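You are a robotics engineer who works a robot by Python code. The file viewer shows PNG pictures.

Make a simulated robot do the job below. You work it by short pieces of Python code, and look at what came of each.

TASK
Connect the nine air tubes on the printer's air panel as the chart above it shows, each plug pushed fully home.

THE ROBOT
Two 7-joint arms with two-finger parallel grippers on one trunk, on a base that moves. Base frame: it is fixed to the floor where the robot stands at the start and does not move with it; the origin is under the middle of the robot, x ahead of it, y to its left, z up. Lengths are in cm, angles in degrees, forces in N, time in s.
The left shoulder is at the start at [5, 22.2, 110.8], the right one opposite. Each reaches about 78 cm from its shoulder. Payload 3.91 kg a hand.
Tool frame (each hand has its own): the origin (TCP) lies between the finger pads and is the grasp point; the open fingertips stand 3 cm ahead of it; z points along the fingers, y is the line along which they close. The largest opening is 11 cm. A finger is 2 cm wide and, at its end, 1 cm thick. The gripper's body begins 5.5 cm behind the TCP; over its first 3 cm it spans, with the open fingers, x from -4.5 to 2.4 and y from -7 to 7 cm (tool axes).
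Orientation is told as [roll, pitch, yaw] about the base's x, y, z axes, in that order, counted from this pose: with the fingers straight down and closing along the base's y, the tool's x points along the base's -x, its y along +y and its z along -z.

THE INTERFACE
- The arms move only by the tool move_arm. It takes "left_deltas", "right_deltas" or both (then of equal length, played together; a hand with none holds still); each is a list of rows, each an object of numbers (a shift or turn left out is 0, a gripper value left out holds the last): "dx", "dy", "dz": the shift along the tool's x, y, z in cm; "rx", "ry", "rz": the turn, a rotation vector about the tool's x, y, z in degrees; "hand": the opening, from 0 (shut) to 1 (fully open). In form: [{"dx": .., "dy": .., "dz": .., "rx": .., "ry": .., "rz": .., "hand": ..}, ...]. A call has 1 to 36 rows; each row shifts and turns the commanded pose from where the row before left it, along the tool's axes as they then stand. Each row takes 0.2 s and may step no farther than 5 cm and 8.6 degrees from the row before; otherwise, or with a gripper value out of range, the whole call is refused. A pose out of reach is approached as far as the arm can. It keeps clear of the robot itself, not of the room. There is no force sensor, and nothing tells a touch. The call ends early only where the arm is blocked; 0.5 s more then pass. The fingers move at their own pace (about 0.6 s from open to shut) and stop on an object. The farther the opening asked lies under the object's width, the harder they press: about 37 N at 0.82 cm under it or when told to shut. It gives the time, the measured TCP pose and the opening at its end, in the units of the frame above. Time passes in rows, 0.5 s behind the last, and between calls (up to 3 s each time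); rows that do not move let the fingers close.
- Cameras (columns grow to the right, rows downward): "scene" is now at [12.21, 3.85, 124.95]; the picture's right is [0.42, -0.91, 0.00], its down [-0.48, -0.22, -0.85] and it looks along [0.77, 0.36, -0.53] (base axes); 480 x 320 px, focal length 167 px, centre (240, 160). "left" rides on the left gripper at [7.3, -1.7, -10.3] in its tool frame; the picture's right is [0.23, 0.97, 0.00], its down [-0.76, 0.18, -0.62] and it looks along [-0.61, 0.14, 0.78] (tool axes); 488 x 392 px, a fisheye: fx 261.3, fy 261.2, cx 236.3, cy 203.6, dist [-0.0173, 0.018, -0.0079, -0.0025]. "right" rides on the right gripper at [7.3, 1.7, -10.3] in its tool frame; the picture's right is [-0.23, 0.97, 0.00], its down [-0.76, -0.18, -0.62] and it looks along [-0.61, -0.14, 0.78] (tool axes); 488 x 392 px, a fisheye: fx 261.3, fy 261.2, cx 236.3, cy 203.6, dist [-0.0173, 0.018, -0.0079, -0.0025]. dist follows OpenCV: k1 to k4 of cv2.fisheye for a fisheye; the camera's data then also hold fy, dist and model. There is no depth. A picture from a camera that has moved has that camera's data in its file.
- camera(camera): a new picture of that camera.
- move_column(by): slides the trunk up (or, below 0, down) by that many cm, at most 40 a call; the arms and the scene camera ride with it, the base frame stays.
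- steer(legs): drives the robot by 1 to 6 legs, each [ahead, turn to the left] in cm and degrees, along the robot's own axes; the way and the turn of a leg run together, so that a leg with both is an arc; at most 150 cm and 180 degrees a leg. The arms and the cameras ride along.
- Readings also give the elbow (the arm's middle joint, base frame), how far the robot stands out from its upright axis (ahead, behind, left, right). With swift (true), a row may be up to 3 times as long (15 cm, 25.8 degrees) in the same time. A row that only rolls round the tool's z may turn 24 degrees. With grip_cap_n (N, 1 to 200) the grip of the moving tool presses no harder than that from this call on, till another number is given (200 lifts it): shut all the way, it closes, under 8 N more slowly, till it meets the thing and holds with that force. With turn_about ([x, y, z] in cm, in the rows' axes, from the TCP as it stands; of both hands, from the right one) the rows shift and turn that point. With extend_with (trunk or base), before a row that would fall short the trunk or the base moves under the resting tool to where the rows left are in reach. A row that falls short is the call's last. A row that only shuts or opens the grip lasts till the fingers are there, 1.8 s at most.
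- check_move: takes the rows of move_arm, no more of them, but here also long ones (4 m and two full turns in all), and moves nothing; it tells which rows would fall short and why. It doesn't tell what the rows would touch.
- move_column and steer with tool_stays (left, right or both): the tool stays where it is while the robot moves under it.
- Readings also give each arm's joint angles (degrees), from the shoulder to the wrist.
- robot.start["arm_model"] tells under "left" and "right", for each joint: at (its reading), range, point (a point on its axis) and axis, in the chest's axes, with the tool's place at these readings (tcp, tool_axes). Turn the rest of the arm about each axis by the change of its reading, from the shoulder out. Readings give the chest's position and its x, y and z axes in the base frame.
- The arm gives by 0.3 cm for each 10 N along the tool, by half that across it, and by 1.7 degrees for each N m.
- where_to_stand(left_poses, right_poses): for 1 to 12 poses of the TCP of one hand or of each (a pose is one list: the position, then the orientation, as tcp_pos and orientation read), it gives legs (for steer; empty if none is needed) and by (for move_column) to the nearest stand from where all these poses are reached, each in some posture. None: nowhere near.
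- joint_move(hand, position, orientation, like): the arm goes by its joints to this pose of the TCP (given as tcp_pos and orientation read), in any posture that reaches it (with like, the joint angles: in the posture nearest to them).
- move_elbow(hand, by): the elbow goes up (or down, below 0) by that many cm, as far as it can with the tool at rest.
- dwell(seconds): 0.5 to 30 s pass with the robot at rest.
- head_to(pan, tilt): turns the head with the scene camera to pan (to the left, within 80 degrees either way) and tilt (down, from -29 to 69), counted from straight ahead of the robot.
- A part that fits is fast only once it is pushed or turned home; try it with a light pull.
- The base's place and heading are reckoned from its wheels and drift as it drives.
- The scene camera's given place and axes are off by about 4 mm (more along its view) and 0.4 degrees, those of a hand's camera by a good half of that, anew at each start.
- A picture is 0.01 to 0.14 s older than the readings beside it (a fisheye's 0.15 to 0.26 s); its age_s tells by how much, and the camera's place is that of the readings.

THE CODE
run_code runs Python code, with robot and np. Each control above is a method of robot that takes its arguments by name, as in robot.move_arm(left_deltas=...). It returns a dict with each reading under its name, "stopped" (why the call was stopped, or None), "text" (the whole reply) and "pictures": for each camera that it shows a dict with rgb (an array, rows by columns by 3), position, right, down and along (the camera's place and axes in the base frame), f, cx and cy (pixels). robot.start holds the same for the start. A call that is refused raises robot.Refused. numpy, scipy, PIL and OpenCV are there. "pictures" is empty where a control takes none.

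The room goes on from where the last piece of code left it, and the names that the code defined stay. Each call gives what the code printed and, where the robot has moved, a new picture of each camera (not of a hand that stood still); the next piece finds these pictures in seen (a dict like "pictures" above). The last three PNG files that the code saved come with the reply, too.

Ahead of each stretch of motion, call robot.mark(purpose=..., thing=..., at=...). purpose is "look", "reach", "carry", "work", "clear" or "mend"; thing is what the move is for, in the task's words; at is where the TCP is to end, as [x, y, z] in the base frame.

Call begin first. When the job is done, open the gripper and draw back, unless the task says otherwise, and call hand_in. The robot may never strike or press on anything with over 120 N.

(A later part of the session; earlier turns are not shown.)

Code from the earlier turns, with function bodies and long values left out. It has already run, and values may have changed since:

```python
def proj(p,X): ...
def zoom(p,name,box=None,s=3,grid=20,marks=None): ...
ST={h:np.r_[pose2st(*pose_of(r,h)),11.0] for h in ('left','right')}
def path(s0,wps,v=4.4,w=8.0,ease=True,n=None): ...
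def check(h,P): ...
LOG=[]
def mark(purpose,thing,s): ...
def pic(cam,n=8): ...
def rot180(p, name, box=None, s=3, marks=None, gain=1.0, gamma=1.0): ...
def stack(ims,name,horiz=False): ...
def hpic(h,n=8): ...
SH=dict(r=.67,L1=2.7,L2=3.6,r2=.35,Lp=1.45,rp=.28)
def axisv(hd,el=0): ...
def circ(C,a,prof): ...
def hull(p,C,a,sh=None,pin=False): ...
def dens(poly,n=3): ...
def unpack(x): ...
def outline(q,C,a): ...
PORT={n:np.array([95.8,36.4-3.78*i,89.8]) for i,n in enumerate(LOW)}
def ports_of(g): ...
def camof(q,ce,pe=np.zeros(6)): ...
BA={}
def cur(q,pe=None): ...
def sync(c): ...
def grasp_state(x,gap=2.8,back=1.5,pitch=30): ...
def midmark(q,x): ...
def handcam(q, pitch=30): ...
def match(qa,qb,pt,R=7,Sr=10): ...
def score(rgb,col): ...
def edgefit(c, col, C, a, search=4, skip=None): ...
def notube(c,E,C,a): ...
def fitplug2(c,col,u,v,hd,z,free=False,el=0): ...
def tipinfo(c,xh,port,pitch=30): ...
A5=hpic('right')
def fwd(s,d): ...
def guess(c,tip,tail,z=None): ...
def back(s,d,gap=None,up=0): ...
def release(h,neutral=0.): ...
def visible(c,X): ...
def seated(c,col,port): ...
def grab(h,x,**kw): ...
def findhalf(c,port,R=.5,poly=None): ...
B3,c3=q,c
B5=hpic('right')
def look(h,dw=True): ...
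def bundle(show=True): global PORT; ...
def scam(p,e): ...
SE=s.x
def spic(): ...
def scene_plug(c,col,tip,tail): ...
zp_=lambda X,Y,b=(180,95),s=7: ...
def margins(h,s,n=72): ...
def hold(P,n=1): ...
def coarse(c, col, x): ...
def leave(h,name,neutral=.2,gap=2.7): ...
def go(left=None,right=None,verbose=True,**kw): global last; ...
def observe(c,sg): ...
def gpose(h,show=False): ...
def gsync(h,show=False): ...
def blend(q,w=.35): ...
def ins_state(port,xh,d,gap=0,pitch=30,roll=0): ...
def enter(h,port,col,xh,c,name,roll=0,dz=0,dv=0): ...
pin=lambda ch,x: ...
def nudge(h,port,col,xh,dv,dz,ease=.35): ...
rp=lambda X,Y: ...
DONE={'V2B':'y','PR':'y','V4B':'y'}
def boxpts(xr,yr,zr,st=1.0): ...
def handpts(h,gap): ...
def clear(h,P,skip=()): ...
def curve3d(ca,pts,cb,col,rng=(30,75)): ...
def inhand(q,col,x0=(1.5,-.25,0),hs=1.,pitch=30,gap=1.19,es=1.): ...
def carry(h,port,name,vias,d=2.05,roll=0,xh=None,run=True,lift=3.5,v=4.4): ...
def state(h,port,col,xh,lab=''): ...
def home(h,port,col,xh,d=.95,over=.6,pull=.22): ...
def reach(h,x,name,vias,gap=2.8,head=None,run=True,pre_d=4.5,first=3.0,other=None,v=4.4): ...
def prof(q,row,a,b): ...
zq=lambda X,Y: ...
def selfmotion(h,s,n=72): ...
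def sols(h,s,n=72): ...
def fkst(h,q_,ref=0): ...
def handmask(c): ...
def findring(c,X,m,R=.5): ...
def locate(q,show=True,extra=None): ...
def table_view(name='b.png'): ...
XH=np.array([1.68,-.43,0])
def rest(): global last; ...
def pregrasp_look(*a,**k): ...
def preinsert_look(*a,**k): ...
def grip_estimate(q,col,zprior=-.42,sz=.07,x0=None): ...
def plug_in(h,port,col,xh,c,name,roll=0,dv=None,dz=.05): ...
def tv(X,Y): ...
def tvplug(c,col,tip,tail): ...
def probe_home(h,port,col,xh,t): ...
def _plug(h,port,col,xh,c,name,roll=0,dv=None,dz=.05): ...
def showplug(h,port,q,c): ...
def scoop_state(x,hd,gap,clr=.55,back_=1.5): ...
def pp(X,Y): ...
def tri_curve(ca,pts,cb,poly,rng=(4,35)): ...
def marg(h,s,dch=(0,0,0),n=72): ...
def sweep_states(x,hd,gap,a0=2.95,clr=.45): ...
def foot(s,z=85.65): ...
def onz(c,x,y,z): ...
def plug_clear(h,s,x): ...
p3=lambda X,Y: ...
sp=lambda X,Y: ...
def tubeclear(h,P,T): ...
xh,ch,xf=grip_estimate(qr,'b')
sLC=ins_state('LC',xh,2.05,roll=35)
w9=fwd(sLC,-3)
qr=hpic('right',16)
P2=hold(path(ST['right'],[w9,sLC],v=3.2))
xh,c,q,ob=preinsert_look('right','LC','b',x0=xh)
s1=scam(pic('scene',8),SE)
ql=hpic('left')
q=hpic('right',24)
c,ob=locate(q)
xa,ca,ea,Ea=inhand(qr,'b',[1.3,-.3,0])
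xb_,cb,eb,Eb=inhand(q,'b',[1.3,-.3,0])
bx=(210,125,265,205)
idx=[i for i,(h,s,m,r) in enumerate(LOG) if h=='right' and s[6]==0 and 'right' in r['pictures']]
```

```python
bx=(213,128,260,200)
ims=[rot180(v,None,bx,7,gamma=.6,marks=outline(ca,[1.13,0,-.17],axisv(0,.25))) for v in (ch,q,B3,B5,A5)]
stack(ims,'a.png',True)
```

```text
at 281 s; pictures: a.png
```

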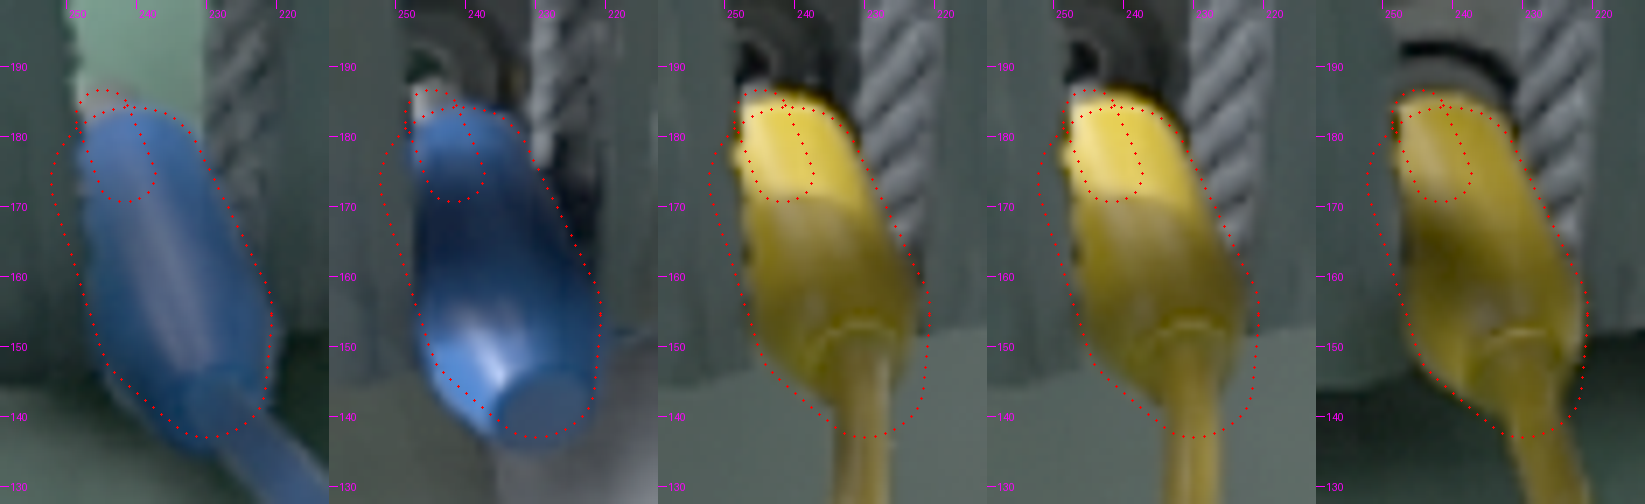

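```python
def feats(cam,x):
    C=np.array([x[0],0,x[1]]); a=axisv(0,x[2])
    sh=proj(cam,circ(C,a,[(0,SH['r'])])); tl=proj(cam,circ(C,a,[(-SH['L2'],SH['r2'])])); pn=proj(cam,circ(C,a,[(SH['Lp'],SH['rp'])])); md=proj(cam,circ(C,a,[(-SH['L1'],SH['r'])]))
    return np.array([pn[:,1].max(),sh[:,1].max(),tl[:,1].max(),tl[:,1].min(),tl[:,0].mean(),md[:,0].max(),md[:,0].min()]).round(1)
for x in ([1.42,-.33,0],[1.34,-.32,3.8],[1.3,-.36,2],[1.13,-.17,.25],[1.2,-.42,0],[1.75,-.42,0],[1.5,-.28,0]): print(x,feats(cb,x))
print('B3',inhand(B3,'y',XH)[0],feats(cb,inhand(B3,'y',XH)[0]))
np.set_printoptions(linewidth=220)
im=q['rgb'].astype(float)
print('pin col',im[183:193,245].mean(1).round(0)); print('shoulder col',(im[180:190,238,2]-im[180:190,238,0]).round(0)); print('tail col',(im[130:152,229,2]-im[130:152,229,0]).round(0))
im=qr['rgb'].astype(float); print('pin col',im[183:193,245].mean(1).round(0)); print('tail col',(im[130:152,230,2]-im[130:152,230,0]).round(0))
```

```text
[1.42, -0.33, 0] [186.2 183.8 150.1 138.  229.8 246.  221.7]
[1.34, -0.32, 3.8] [186.9 183.1 145.5 134.1 229.1 245.4 221.2]
[1.3, -0.36, 2] [185.6 182.4 146.2 134.5 229.  245.4 221. ]
[1.13, -0.17, 0.25] [186.6 184.2 149.4 137.  228.8 245.5 220.6]
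[1.2, -0.42, 0] [183.6 181.  146.3 134.2 228.7 245.1 220.6]
[1.75, -0.42, 0] [187.  184.7 152.  140.1 231.  246.8 223. ]
[1.5, -0.28, 0] [187.4 185.1 151.7 139.6 230.2 246.4 222.2]
B3 [ 1.61181711 -0.3099424   0.24505723] [187.7 185.4 152.1 140.1 230.6 246.6 222.6]
pin col [95. 82. 72. 69. 63. 46. 17.  7. 13. 24.]
shoulder col [84. 84. 79. 64. 42. 19.  7.  2.  2.  3.]
tail col [ 8.  7.  7.  9. 14. 22. 29. 35. 36. 37. 38. 39. 41. 42. 45. 54. 64. 74. 78. 78. 76. 72.]
pin col [146. 139. 119. 112.  98.  64.  20.  20.  36.  49.]
tail col [ 0. -1. -1.  2. 12. 26. 39. 45. 47. 47. 47. 47. 48. 49. 53. 60. 65. 67. 67. 65. 65. 63.]
at 281 s; pictures: none, as the robot has not moved
```

```python
xh=np.array([1.35,-.29,3.4]); print(tipinfo(c,xh,'LC'))
sync(c); mark('work','blue tube plug into LIFT CAP',ins_state('LC',xh,0,roll=35))
s=ins_state('LC',xh,1.72,roll=35)+np.array([0,0,.06,0,0,0,0]); print(s,clear('right',[ins_state('LC',xh,-.1,roll=35)]),check('right',[s,ins_state('LC',xh,-.7,roll=35)]))
go(right=[s,s]); rest()
q=hpic('right',16); c,ob=locate(q); print(tipinfo(c,xh,'LC'))
rot180(q,'a.png',(215,160,270,215),16,gamma=.5,marks=np.vstack([proj(c,circ(PORT['LC'],axisv(0),[(0,1),(0,.3)])),outline(c,PORT['LC']+tipinfo(c,xh,'LC')['shoulder'],axisv(0))]))
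```

```text
{'shoulder': array([-2.23,  0.06,  0.15]), 'tip': array([-0.93,  0.01,  0.22]), 'head': -1.9, 'el': 3.1}
[ 92.76873656  38.82553349 101.97356354  -0.30045043  26.6         35.           0.        ] {'body': (0.6, 'cyl'), 'wrist': (7.9, 'cyl'), 'cam': (10.6, 'LR'), 'fing': (-0.1, 'cyl')} every row is in reach
right cmd [ 92.77  38.83 101.97  -0.3   26.6   35.     0.  ] meas-cmd [ 0.11  0.02 -0.06 -0.43 -0.75  0.11] gap 1.23 q [88.6, -7.1, -95.3, 53.1, -98.8, 43.4, -106.0] elbow [ 67.   4. 120.] chest z 121.04 t 281.8
pose corr [ 0.03 -0.06 -0.02 -0.05 -0.01  0.05] {'V1A': (0.94, 0.36, [0.0, -0.0]), 'V2A': (0.9, 0.2, [0.1, -0.0]), 'V2B': (0.91, 0.24, [-0.1, 0.3]), 'V3A': (0.94, 0.21, [0.1, 0.2]), 'V3B': (0.94, 0.21, [0.0, -0.1]), 'P': (0.84, 0.21, [-0.0, -0.3]), 'REG': (0.65, 0.25, [-0.2, -0.2]), 'GC': (0.8, 0.21, [-0.1, -0.5]), 'GR': (0.79, 0.24, [-0.1, -0.2]), 'NR': (0.47, 0.17, [0.1, -0.5])}
{'shoulder': array([-1.68, -0.1 ,  0.03]), 'tip': array([-0.38, -0.1 ,  0.02]), 'head': 0.1, 'el': -0.4}
at 282 s; pictures: scene, right, a.png
```

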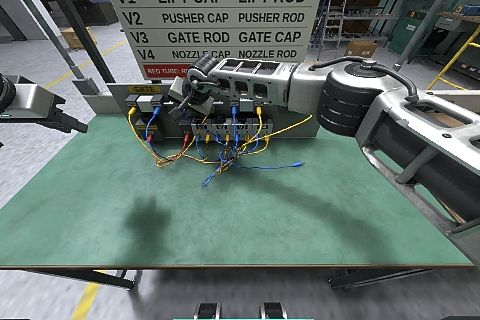

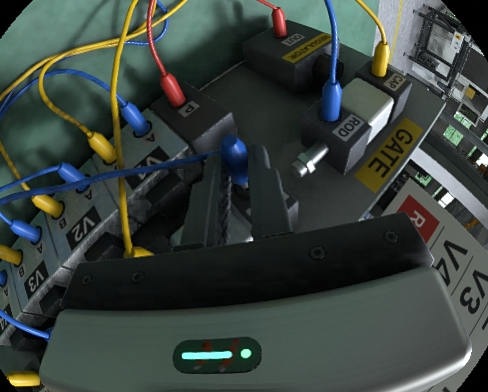

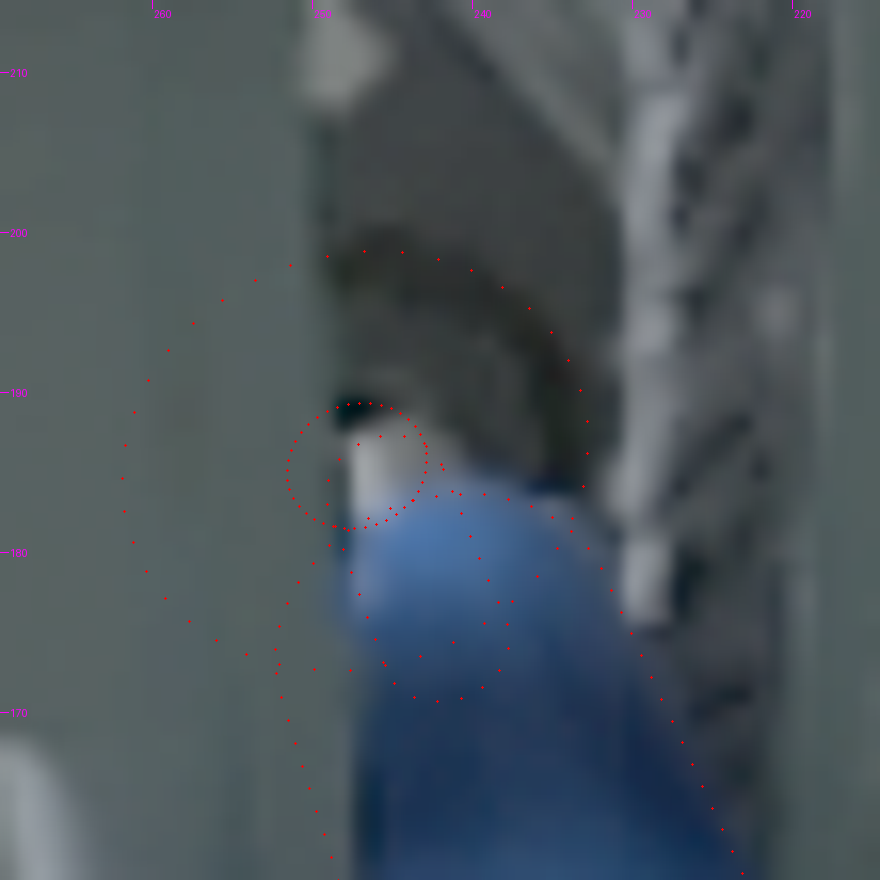

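```python
ok,q,c=_plug('right','LC','b',xh,c,'blue tube plug into LIFT CAP',roll=35,dv=0.0,dz=.06)
s1=table_view()
```

```text
entered {'shoulder': array([-0.91,  0.06,  0.1 ]), 'tip': array([0.39, 0.05, 0.1 ]), 'head': -0.2, 'el': 0.2} in hand [ 1.43 -0.29  6.21] ports ['V1A', 'V2A', 'V2B', 'V3A', 'V3B', 'P', 'REG', 'GC', 'GR'] meas-cmd [-0.11  0.2   0.01 -0.01  0.37  0.04]
after pull {'shoulder': array([0.02, 0.1 , 0.08]), 'tip': array([1.32, 0.1 , 0.1 ]), 'head': -0.3, 'el': 1.0} in hand [ 1.39 -0.29  5.71] ports ['GR'] meas-cmd [ 0.25  0.2  -0.01  0.19  0.97  0.28]
OK
at 286 s; pictures: scene, right, a.png, b.png
```

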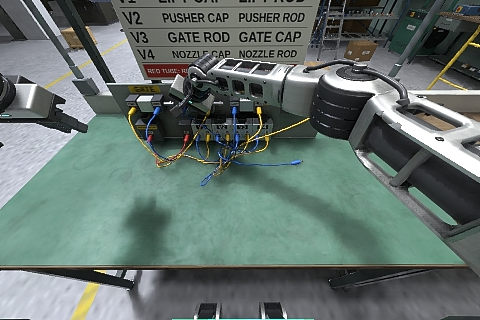

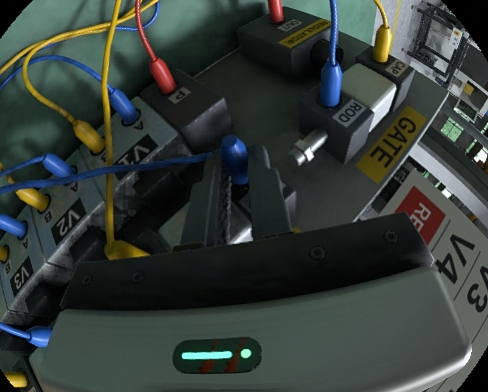

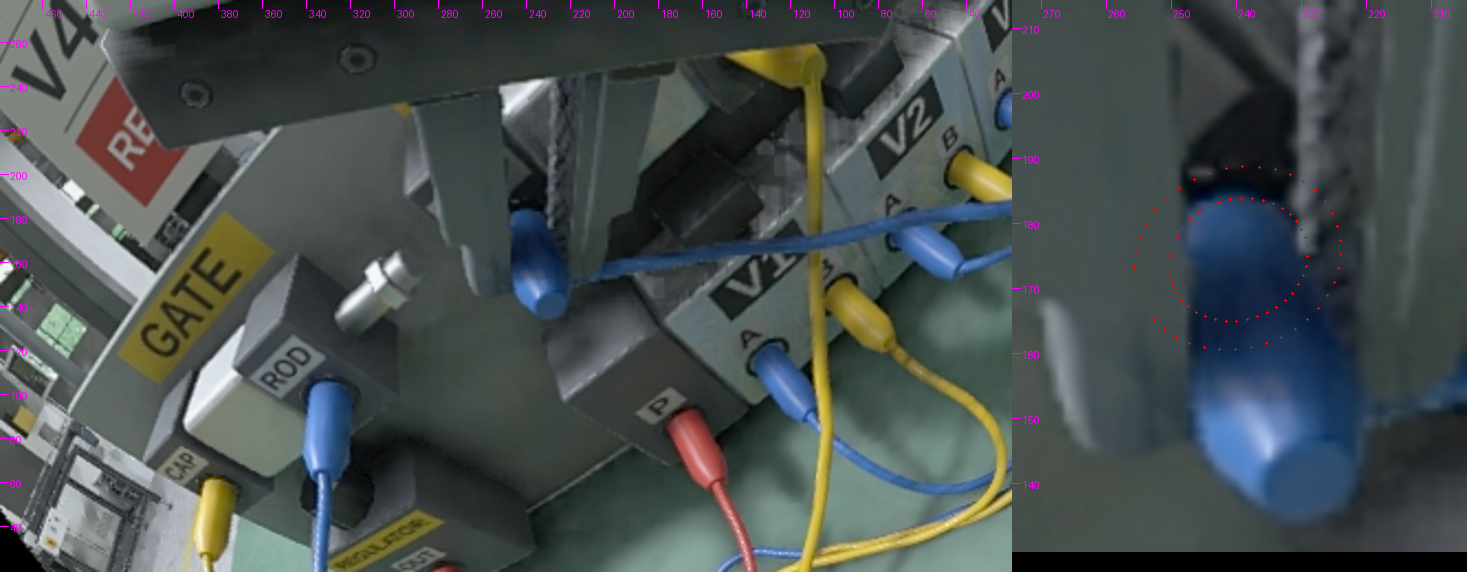

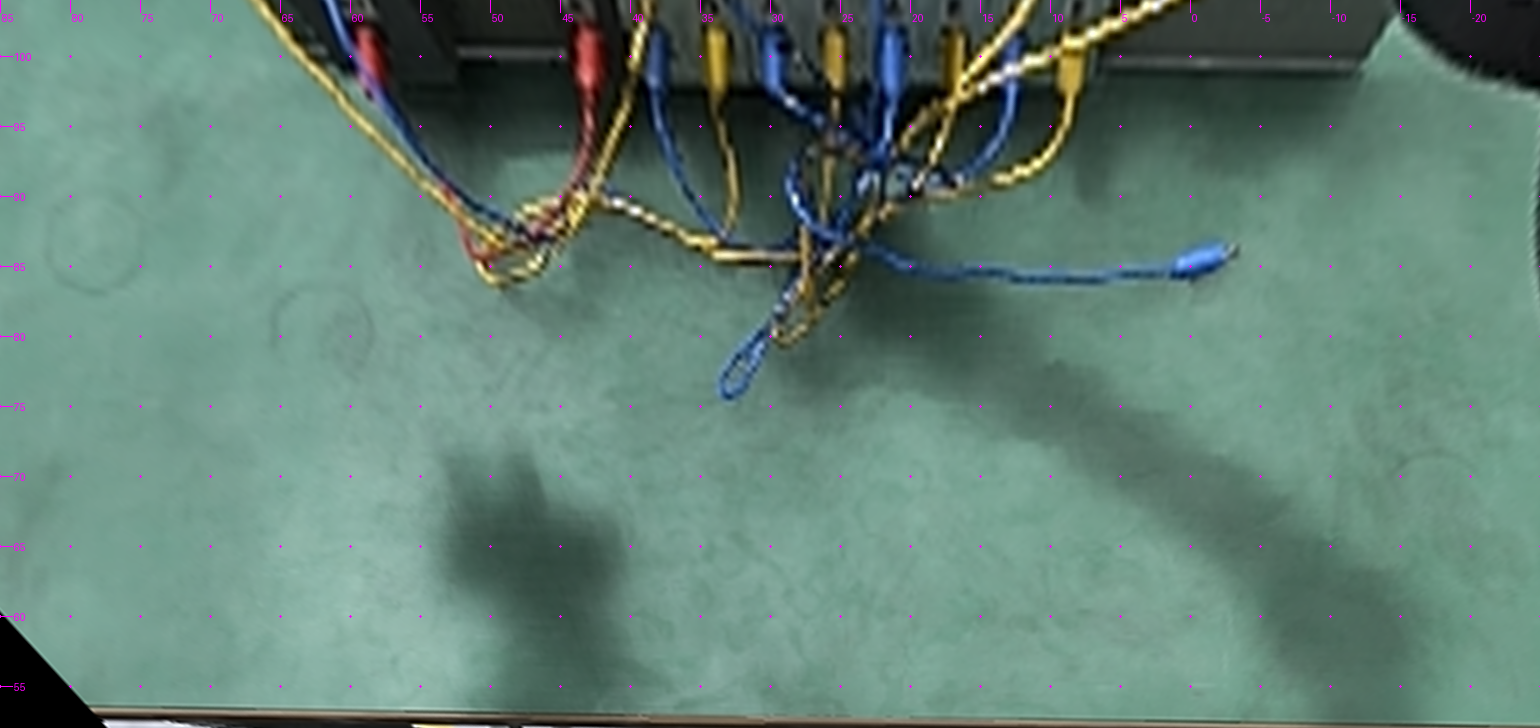

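```python
gsync('right'); leave('right','blue tube plug in LIFT CAP',neutral=.22,gap=2.4)
rest(); q=hpic('right',16); c,ob=locate(q)
print({p:seated(c,DONE[p],p) for p in ('LC','GR','GC','REG','V1A','V1B','V2A','V2B','P')})
ql=hpic('left',16); cl,ob=locate(ql)
a=axisv(BA['g'][3])
stack([rot180(q,None,(200,120,280,205),8,gamma=.55,marks=outline(c,PORT['LC'],a)),rot180(ql,None,(30,125,115,195),9,gamma=.65,marks=outline(cl,PORT['LC'],a))],'a.png',True)
s1=table_view(); xc1=tvplug(s1,'b',(1238,249),(1172,271)); print(xc1)
```

```text
pose corr [-0.1  -0.04 -0.02 -0.02 -0.    0.02] {'V1A': (0.95, 0.35, [-0.0, -0.1]), 'V1B': (0.95, 0.27, [-0.0, 0.1]), 'V2A': (0.91, 0.21, [-0.0, 0.2]), 'V2B': (0.93, 0.24, [0.2, 0.2]), 'V3A': (0.93, 0.22, [-0.0, 0.0]), 'V3B': (0.91, 0.29, [-0.1, -0.2]), 'GC': (0.72, 0.25, [0.0, -0.7]), 'GR': (0.74, 0.28, [-0.0, -0.2])}
{'LC': (0.07, 0.36, 38), 'GR': (0.03, 1.31, 51), 'GC': (0.01, 0.4, 41), 'REG': (-0.15, 0.93, 40), 'V1A': (-0.02, 0.28, 57), 'V1B': (0.05, 0.2, 48), 'V2A': (0.07, 0.46, 42), 'V2B': (0.02, 0.22, 46), 'P': (0.06, 0.72, 55)}
pose corr [0. 0. 0. 0. 0. 0.] {}
[ 85.46528132  -1.81852185 -75.39096268]
at 287 s; pictures: scene, right, a.png, b.png
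```

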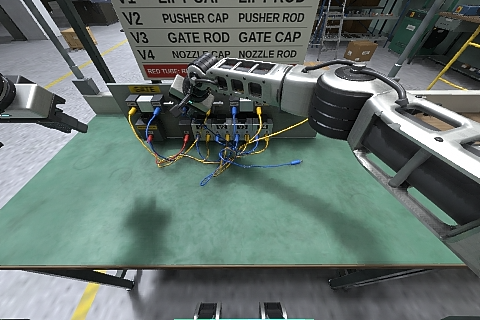

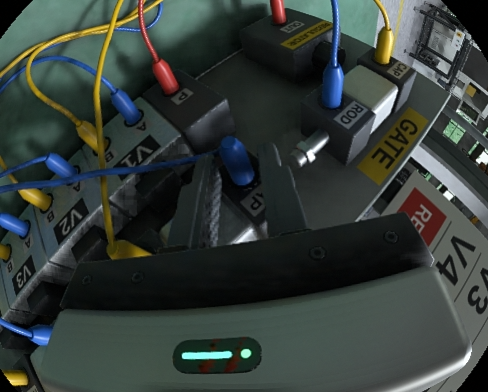

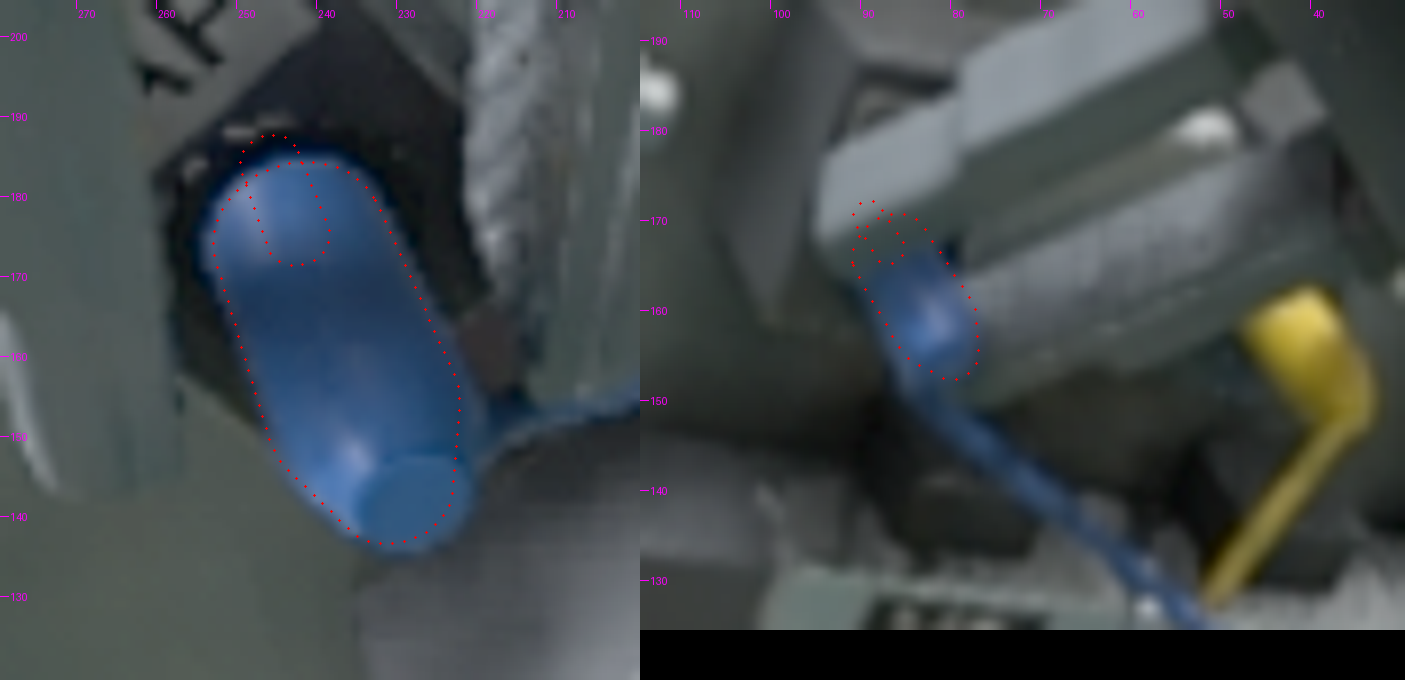

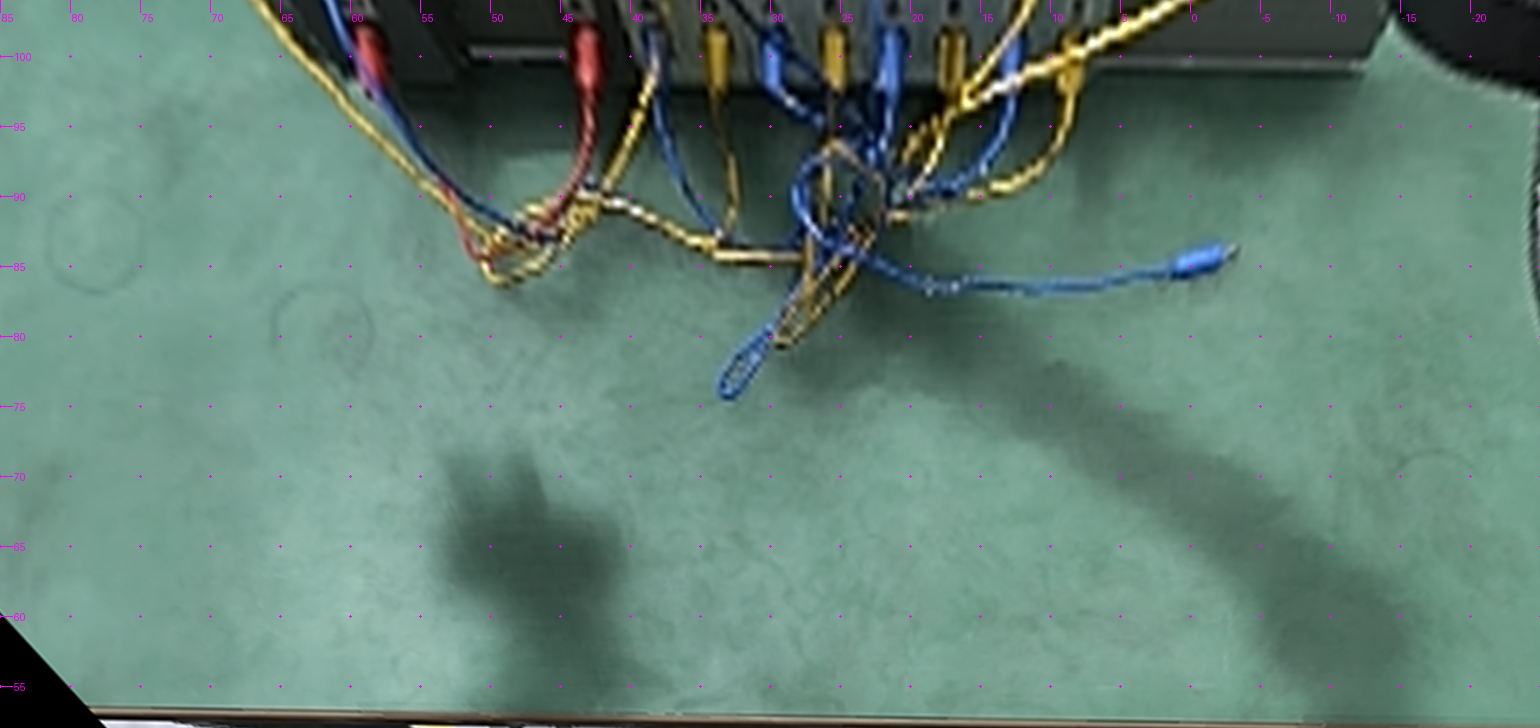

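```python
gsync('right')
g=grasp_state(xc1); g[3]=-68
hov=g.copy(); hov[0]-=2.6; hov[1]+=.3; hov[2]+=2.7
Md=np.linspace([90.5,-2.3,101.2],[86,21,94],25)
P=hold(path(ST['right'],[back(ST['right'],3),[85,30,107.5,-3,30,22,2.8],[77.5,12,103,-28,30,5,2.8],[78,1,92.5,-60,30,0,2.8],hov]))
print(len(P),check('right',P),clear('right',P[1:]),tubeclear('right',np.vstack([P,g]),Md),marg('right',g))
assert check('right',P).startswith('every')
mark('reach','blue tube plug for PUSHER CAP',g); go(right=P)
xc1,cr,qr=pregrasp_look('right','b',xc1)
s1=scam(pic('scene',16),SE); zoom(s1,'b.png',(170,90,340,200),7)
```

```text
16 every row is in reach {'body': (6.1, 'cyl'), 'wrist': (9.2, 'NR'), 'cam': (8.6, 'table'), 'fing': (3.2, 'LR')} [13.5 14.3 16.2 17.9 18.7 19.2 19.5 19.1 16.6 13.6 10.5  7.6  5.   2.3  1.2  1.2  0.5] (31, [83.0, 23.0, -113.0, 80.0, 64.0, -84.0, 133.0])
right cmd [ 82.49  -0.07  88.59 -68.    30.     0.     2.8 ] meas-cmd [ 0.    0.   -0.14 -0.15  0.1  -0.09] gap 2.75 q [92.8, 22.9, -121.8, 89.4, -108.4, 81.5, -39.9] elbow [ 66. -12. 121.] chest z 121.17 t 290.5
chain-reading [0.02 0.04 0.03] [ 0.11 -0.13 -0.15]
plug [ 85.62  -2.03 -74.38] moved [ 0.15 -0.21  1.01] res 0.13 44
at 291 s; pictures: scene, right, a.png, b.png
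```

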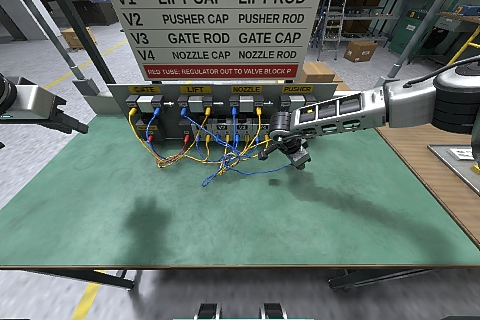

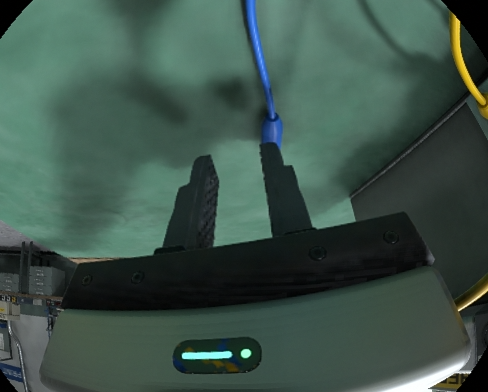

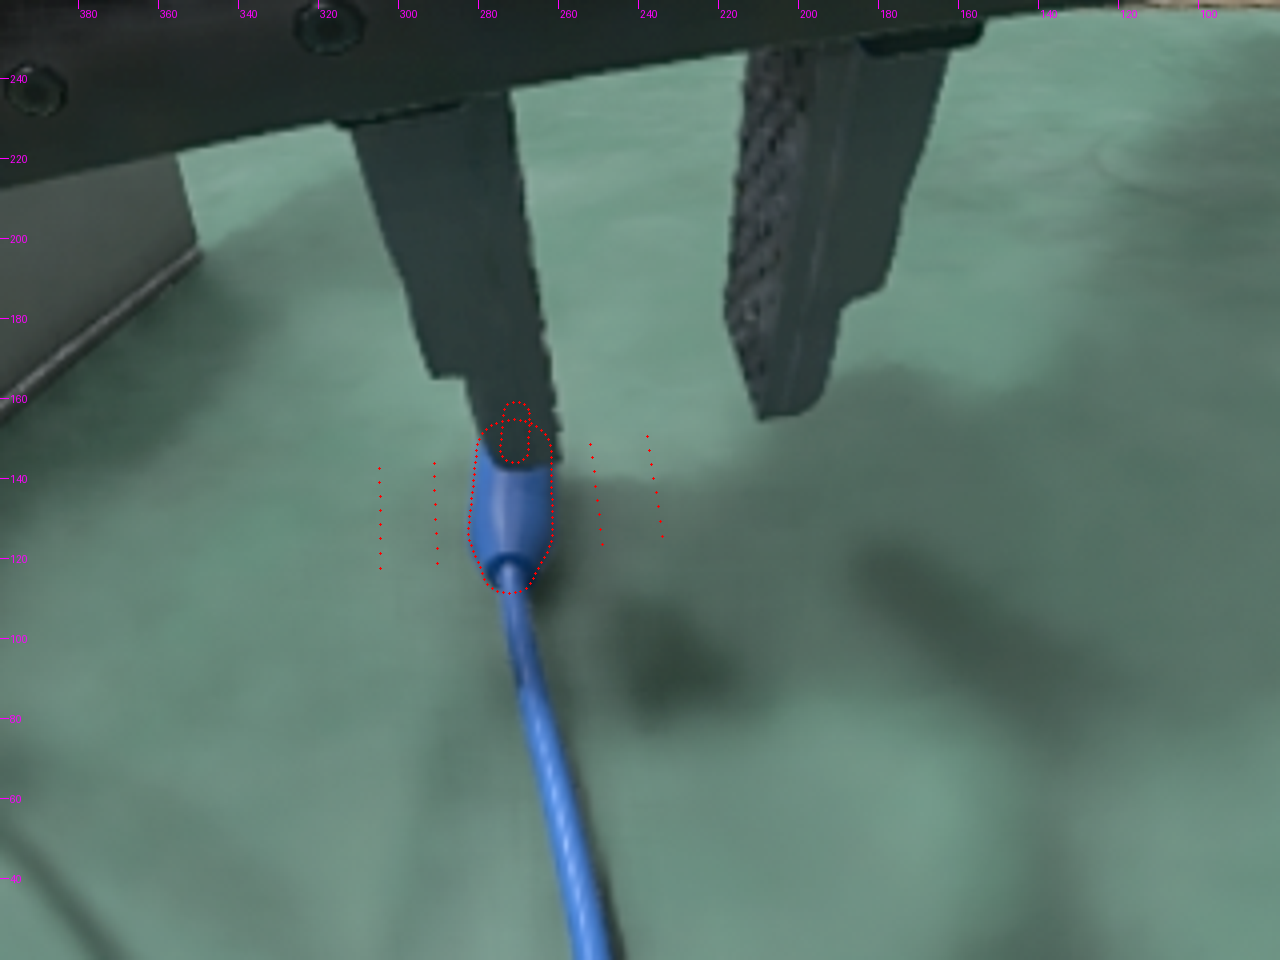

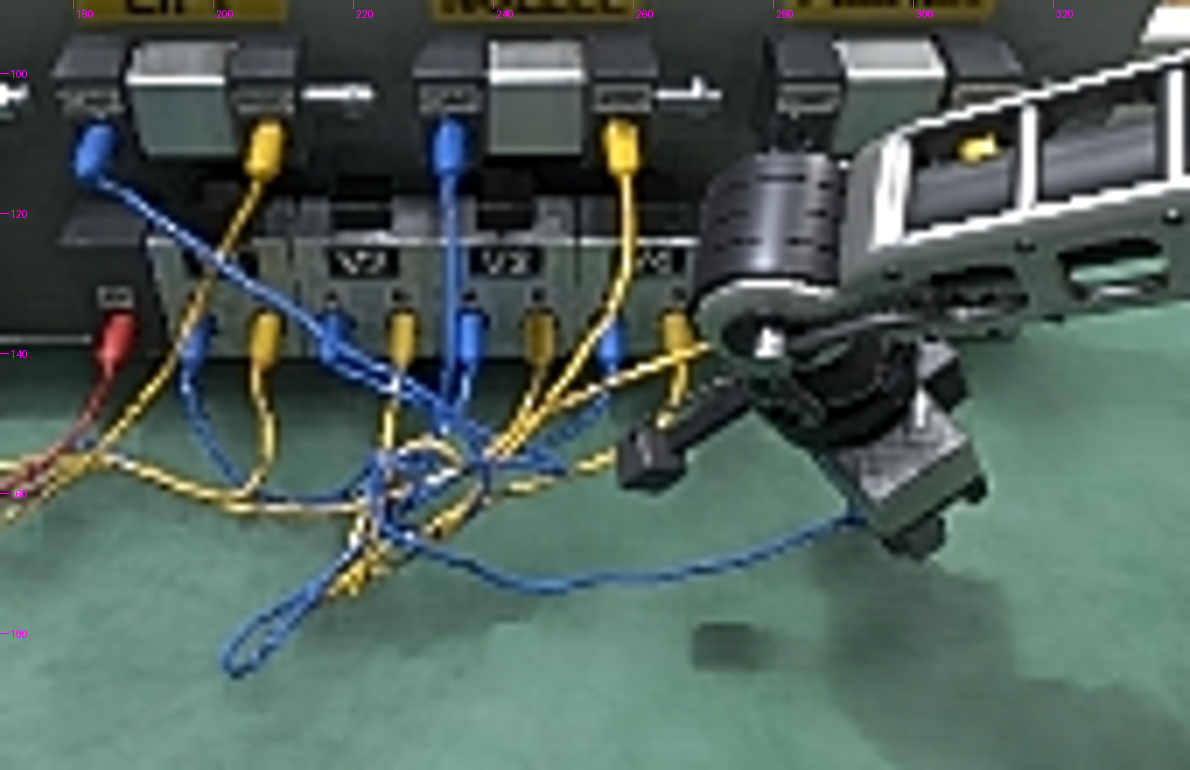

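```python
sync(cr); g=grasp_state(xc1,gap=2.8,back=1.6); g[3]=-72
w=g.copy(); w[0]-=.25; w[1]+=.3; w[2]+=1.8
gc=g.copy(); gc[6]=0
P=np.vstack([path(ST['right'],[w,g],v=2.2),gc]); print([plug_clear('right',s,xc1) for s in P[:-1]],clear('right',P))
r=go(right=P); qr=hpic('right',16); xh,ch,xf=grip_estimate(qr,'b')
rot180(qr,'a.png',(210,125,265,205),11,gamma=.6,marks=outline(ch,[xf[0],0,xf[1]],axisv(0,xf[2])))
```

```text
[1.2, 0.99, 0.72, 0.69] {'body': (3.5, 'V4B'), 'wrist': (6.2, 'NR'), 'cam': (5.9, 'table'), 'fing': (7.3, 'V4B')}
right cmd [ 85.19  -0.49  85.89 -72.    30.     0.     0.  ] meas-cmd [-0.17  0.03  0.18 -0.4  -0.1   0.  ] gap 1.25 q [88.4, 19.2, -121.3, 77.4, -107.2, 79.5, -42.4] elbow [ 67. -10. 119.] chest z 121.17 t 292.6
free fit [ 1.3  -0.22 -0.28] res 0.15 25 -> used [ 1.56 -0.35 -0.  ]
at 293 s; pictures: scene, right, a.png
```

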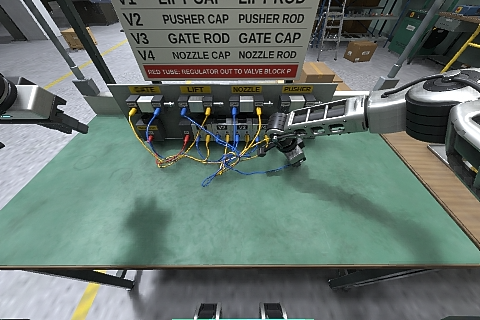

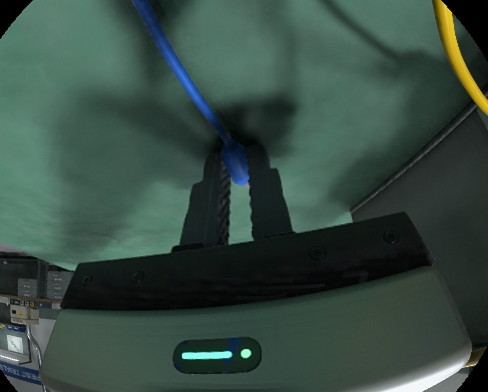

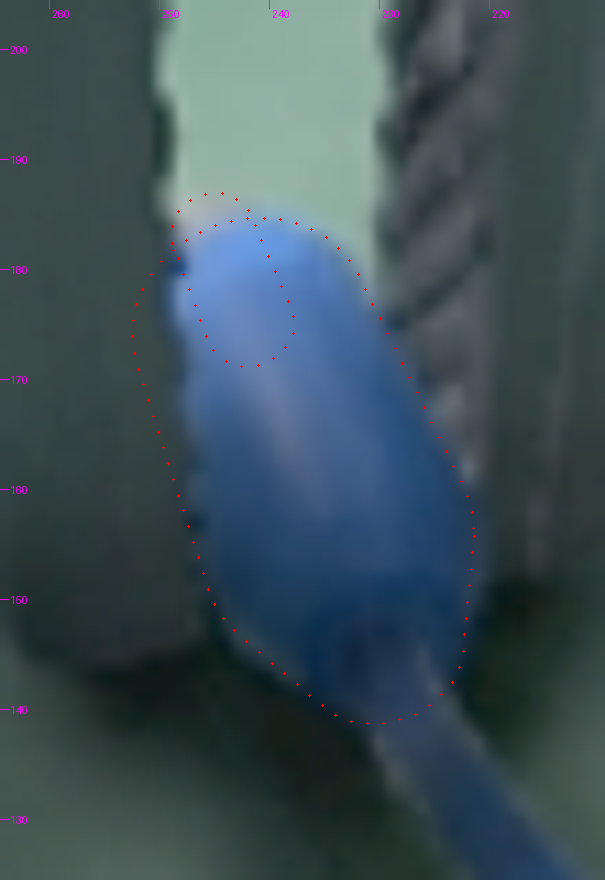

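```python
vi=[[82,.3,87.8,-68],[80.5,3.5,96,-38],[84,5,102.8,-9]]
P=carry('right','PC','blue tube plug to PUSHER CAP',vi,xh=xh,lift=0,v=4.0); print(tubeclear('right',P,Md))
assert abs(ST['right'][3])<2
xh,c,q,ob=preinsert_look('right','PC','b',x0=xh)
s1=scam(pic('scene',16),SE); zoom(s1,'b.png',(170,90,340,200),7)
```

```text
13 every row is in reach {'body': (5.3, 'V4B'), 'wrist': (8.1, 'NR'), 'cam': (6.8, 'table'), 'fing': (2.4, 'cyl')}
right cmd [ 92.04   4.99 101.96  -0.3   30.     0.     0.  ] meas-cmd [-0.11 -0.01 -0.07 -0.1   0.    0.17] gap 1.24 q [106.8, 32.4, -115.9, 91.3, -103.9, 57.9, -114.2] elbow [ 63. -16. 128.] chest z 121.49 t 295.4
[ 1.   2.   3.3  5.4  7.6  9.9 12.  13.3 13.  11.2  9.1  7.8  7.8]
free fit [ 1.34 -0.23  0.63] res 0.22 25 -> used [ 1.58 -0.36  0.  ]
pose corr [ 0.01 -0.02  0.03  0.04  0.    0.01] {'V2A': (0.95, 0.24, [0.2, 0.0]), 'V2B': (0.97, 0.2, [-0.0, -0.1]), 'V3A': (0.96, 0.21, [0.2, 0.0]), 'V3B': (0.94, 0.23, [-0.0, 0.0]), 'V4A': (0.95, 0.27, [0.0, -0.1]), 'V4B': (0.95, 0.22, [-0.1, 0.1]), 'NC': (0.71, 0.27, [-0.3, -0.2]), 'NR': (0.71, 0.25, [-0.3, 0.3]), 'PC': (0.75, 0.23, [-0.4, -0.2]), 'PR': (0.79, 0.2, [0.3, -0.0])}
{'shoulder': array([-2.12,  0.01, -0.02]), 'tip': array([-0.82,  0.01, -0.03]), 'head': -0.1, 'el': -0.2}
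at 296 s; pictures: scene, right, a.png, b.png
```

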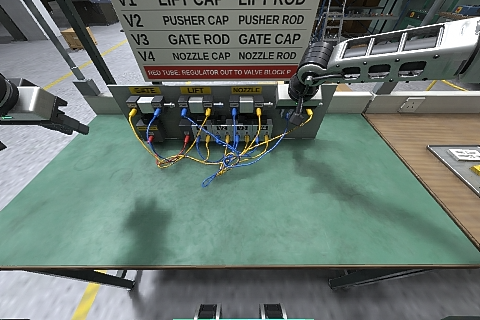

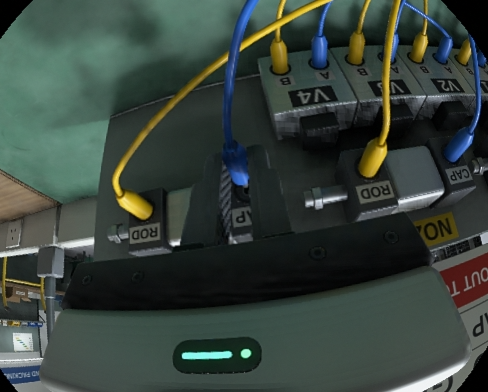

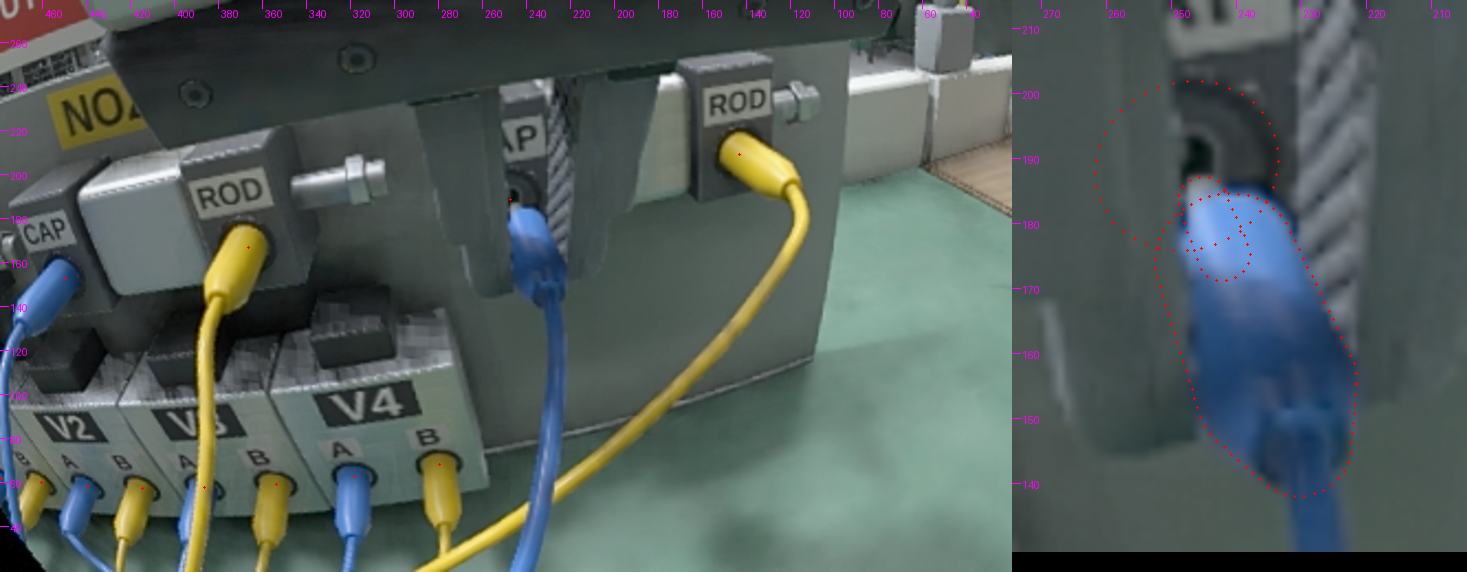

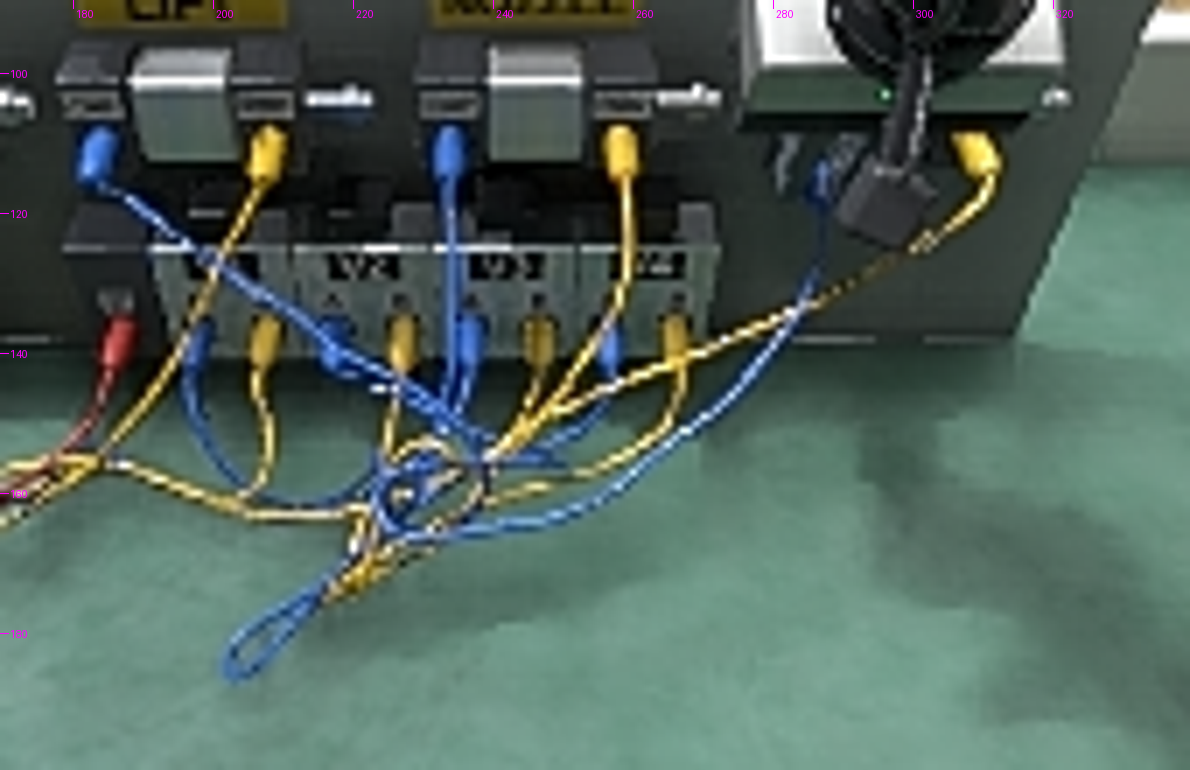

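```python
ok,q,c=plug_in('right','PC','b',xh,c,'blue tube plug into PUSHER CAP')
```

```text
entered {'shoulder': array([-0.86,  0.02,  0.11]), 'tip': array([0.44, 0.02, 0.11]), 'head': -0.0, 'el': -0.0} in hand [ 1.59 -0.36  0.41] ports ['V2A', 'V2B', 'V3A', 'V3B', 'V4A', 'V4B', 'NC', 'NR', 'PR'] meas-cmd [-0.06 -0.08  0.12  0.   -0.1  -0.17]
after pull {'shoulder': array([-0.1 ,  0.06,  0.17]), 'tip': array([1.2 , 0.06, 0.17]), 'head': 0.1, 'el': 0.3} in hand [ 1.54 -0.36  0.19] ports ['V2A', 'V2B', 'V3A', 'V3B', 'V4A', 'V4B', 'NC', 'NR', 'PR'] meas-cmd [ 0.18  0.04 -0.03 -0.1   0.4  -0.35]
OK
at 299 s; pictures: scene, right, a.png
```

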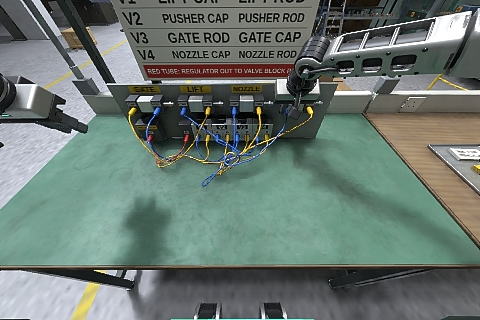

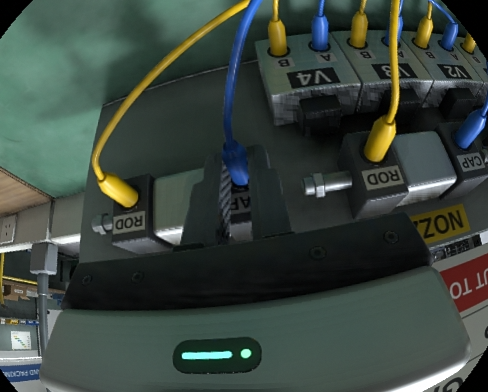

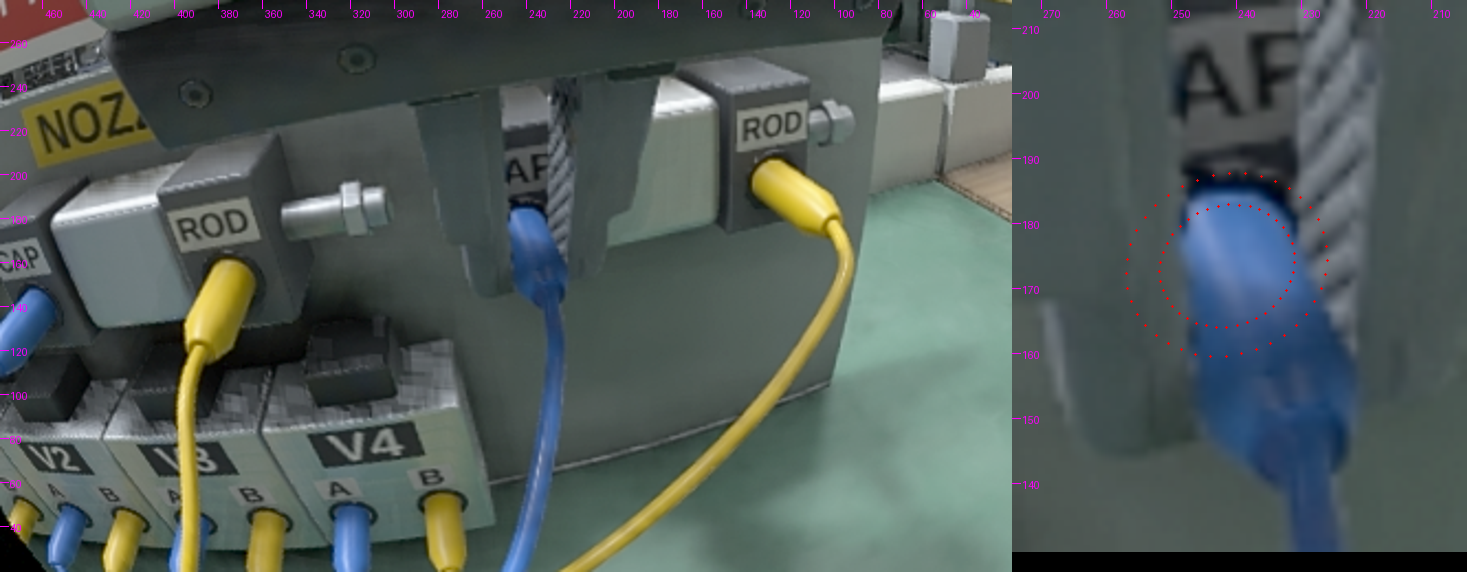

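```python
gsync('right'); leave('right','blue tube plug in PUSHER CAP',neutral=.22,gap=2.6)
rest(); q=hpic('right',24); c,ob=locate(q)
print({p:seated(c,DONE[p],p) for p in ('PC','PR','NR','NC','V4B','V4A','V3B','V2B','V2A')})
a=axisv(BA['g'][3])
rot180(q,'a.png',(90,0,488,240),3.8,gamma=.65,marks=np.vstack([dens(hull(c,PORT[p],a)[0])[::2] for p in ('PC','PR','NR','NC','V4B','V4A','V3B','V2B','V2A')]))
```

```text
pose corr [-0.02 -0.04 -0.05 -0.05  0.02  0.05] {'V2A': (0.9, 0.21, [0.1, -0.0]), 'V2B': (0.95, 0.19, [0.1, 0.0]), 'V3A': (0.91, 0.21, [0.1, -0.0]), 'V3B': (0.96, 0.2, [-0.0, 0.0]), 'V4A': (0.94, 0.26, [-0.1, 0.0]), 'V4B': (0.96, 0.22, [-0.1, -0.1]), 'NC': (0.68, 0.29, [-0.2, -0.7]), 'NR': (0.73, 0.25, [-0.1, -0.1]), 'PR': (0.7, 0.18, [1.1, 0.9])}
{'PC': (0.23, 0.61, 64), 'PR': (0.16, 1.18, 64), 'NR': (0.09, 1.05, 66), 'NC': (0.04, 1.78, 43), 'V4B': (0.04, 0.28, 56), 'V4A': (0.04, 0.52, 54), 'V3B': (0.02, 0.32, 53), 'V2B': (-0.02, 0.39, 47), 'V2A': (-0.01, 0.55, 35)}
at 300 s; pictures: scene, right, a.png
```

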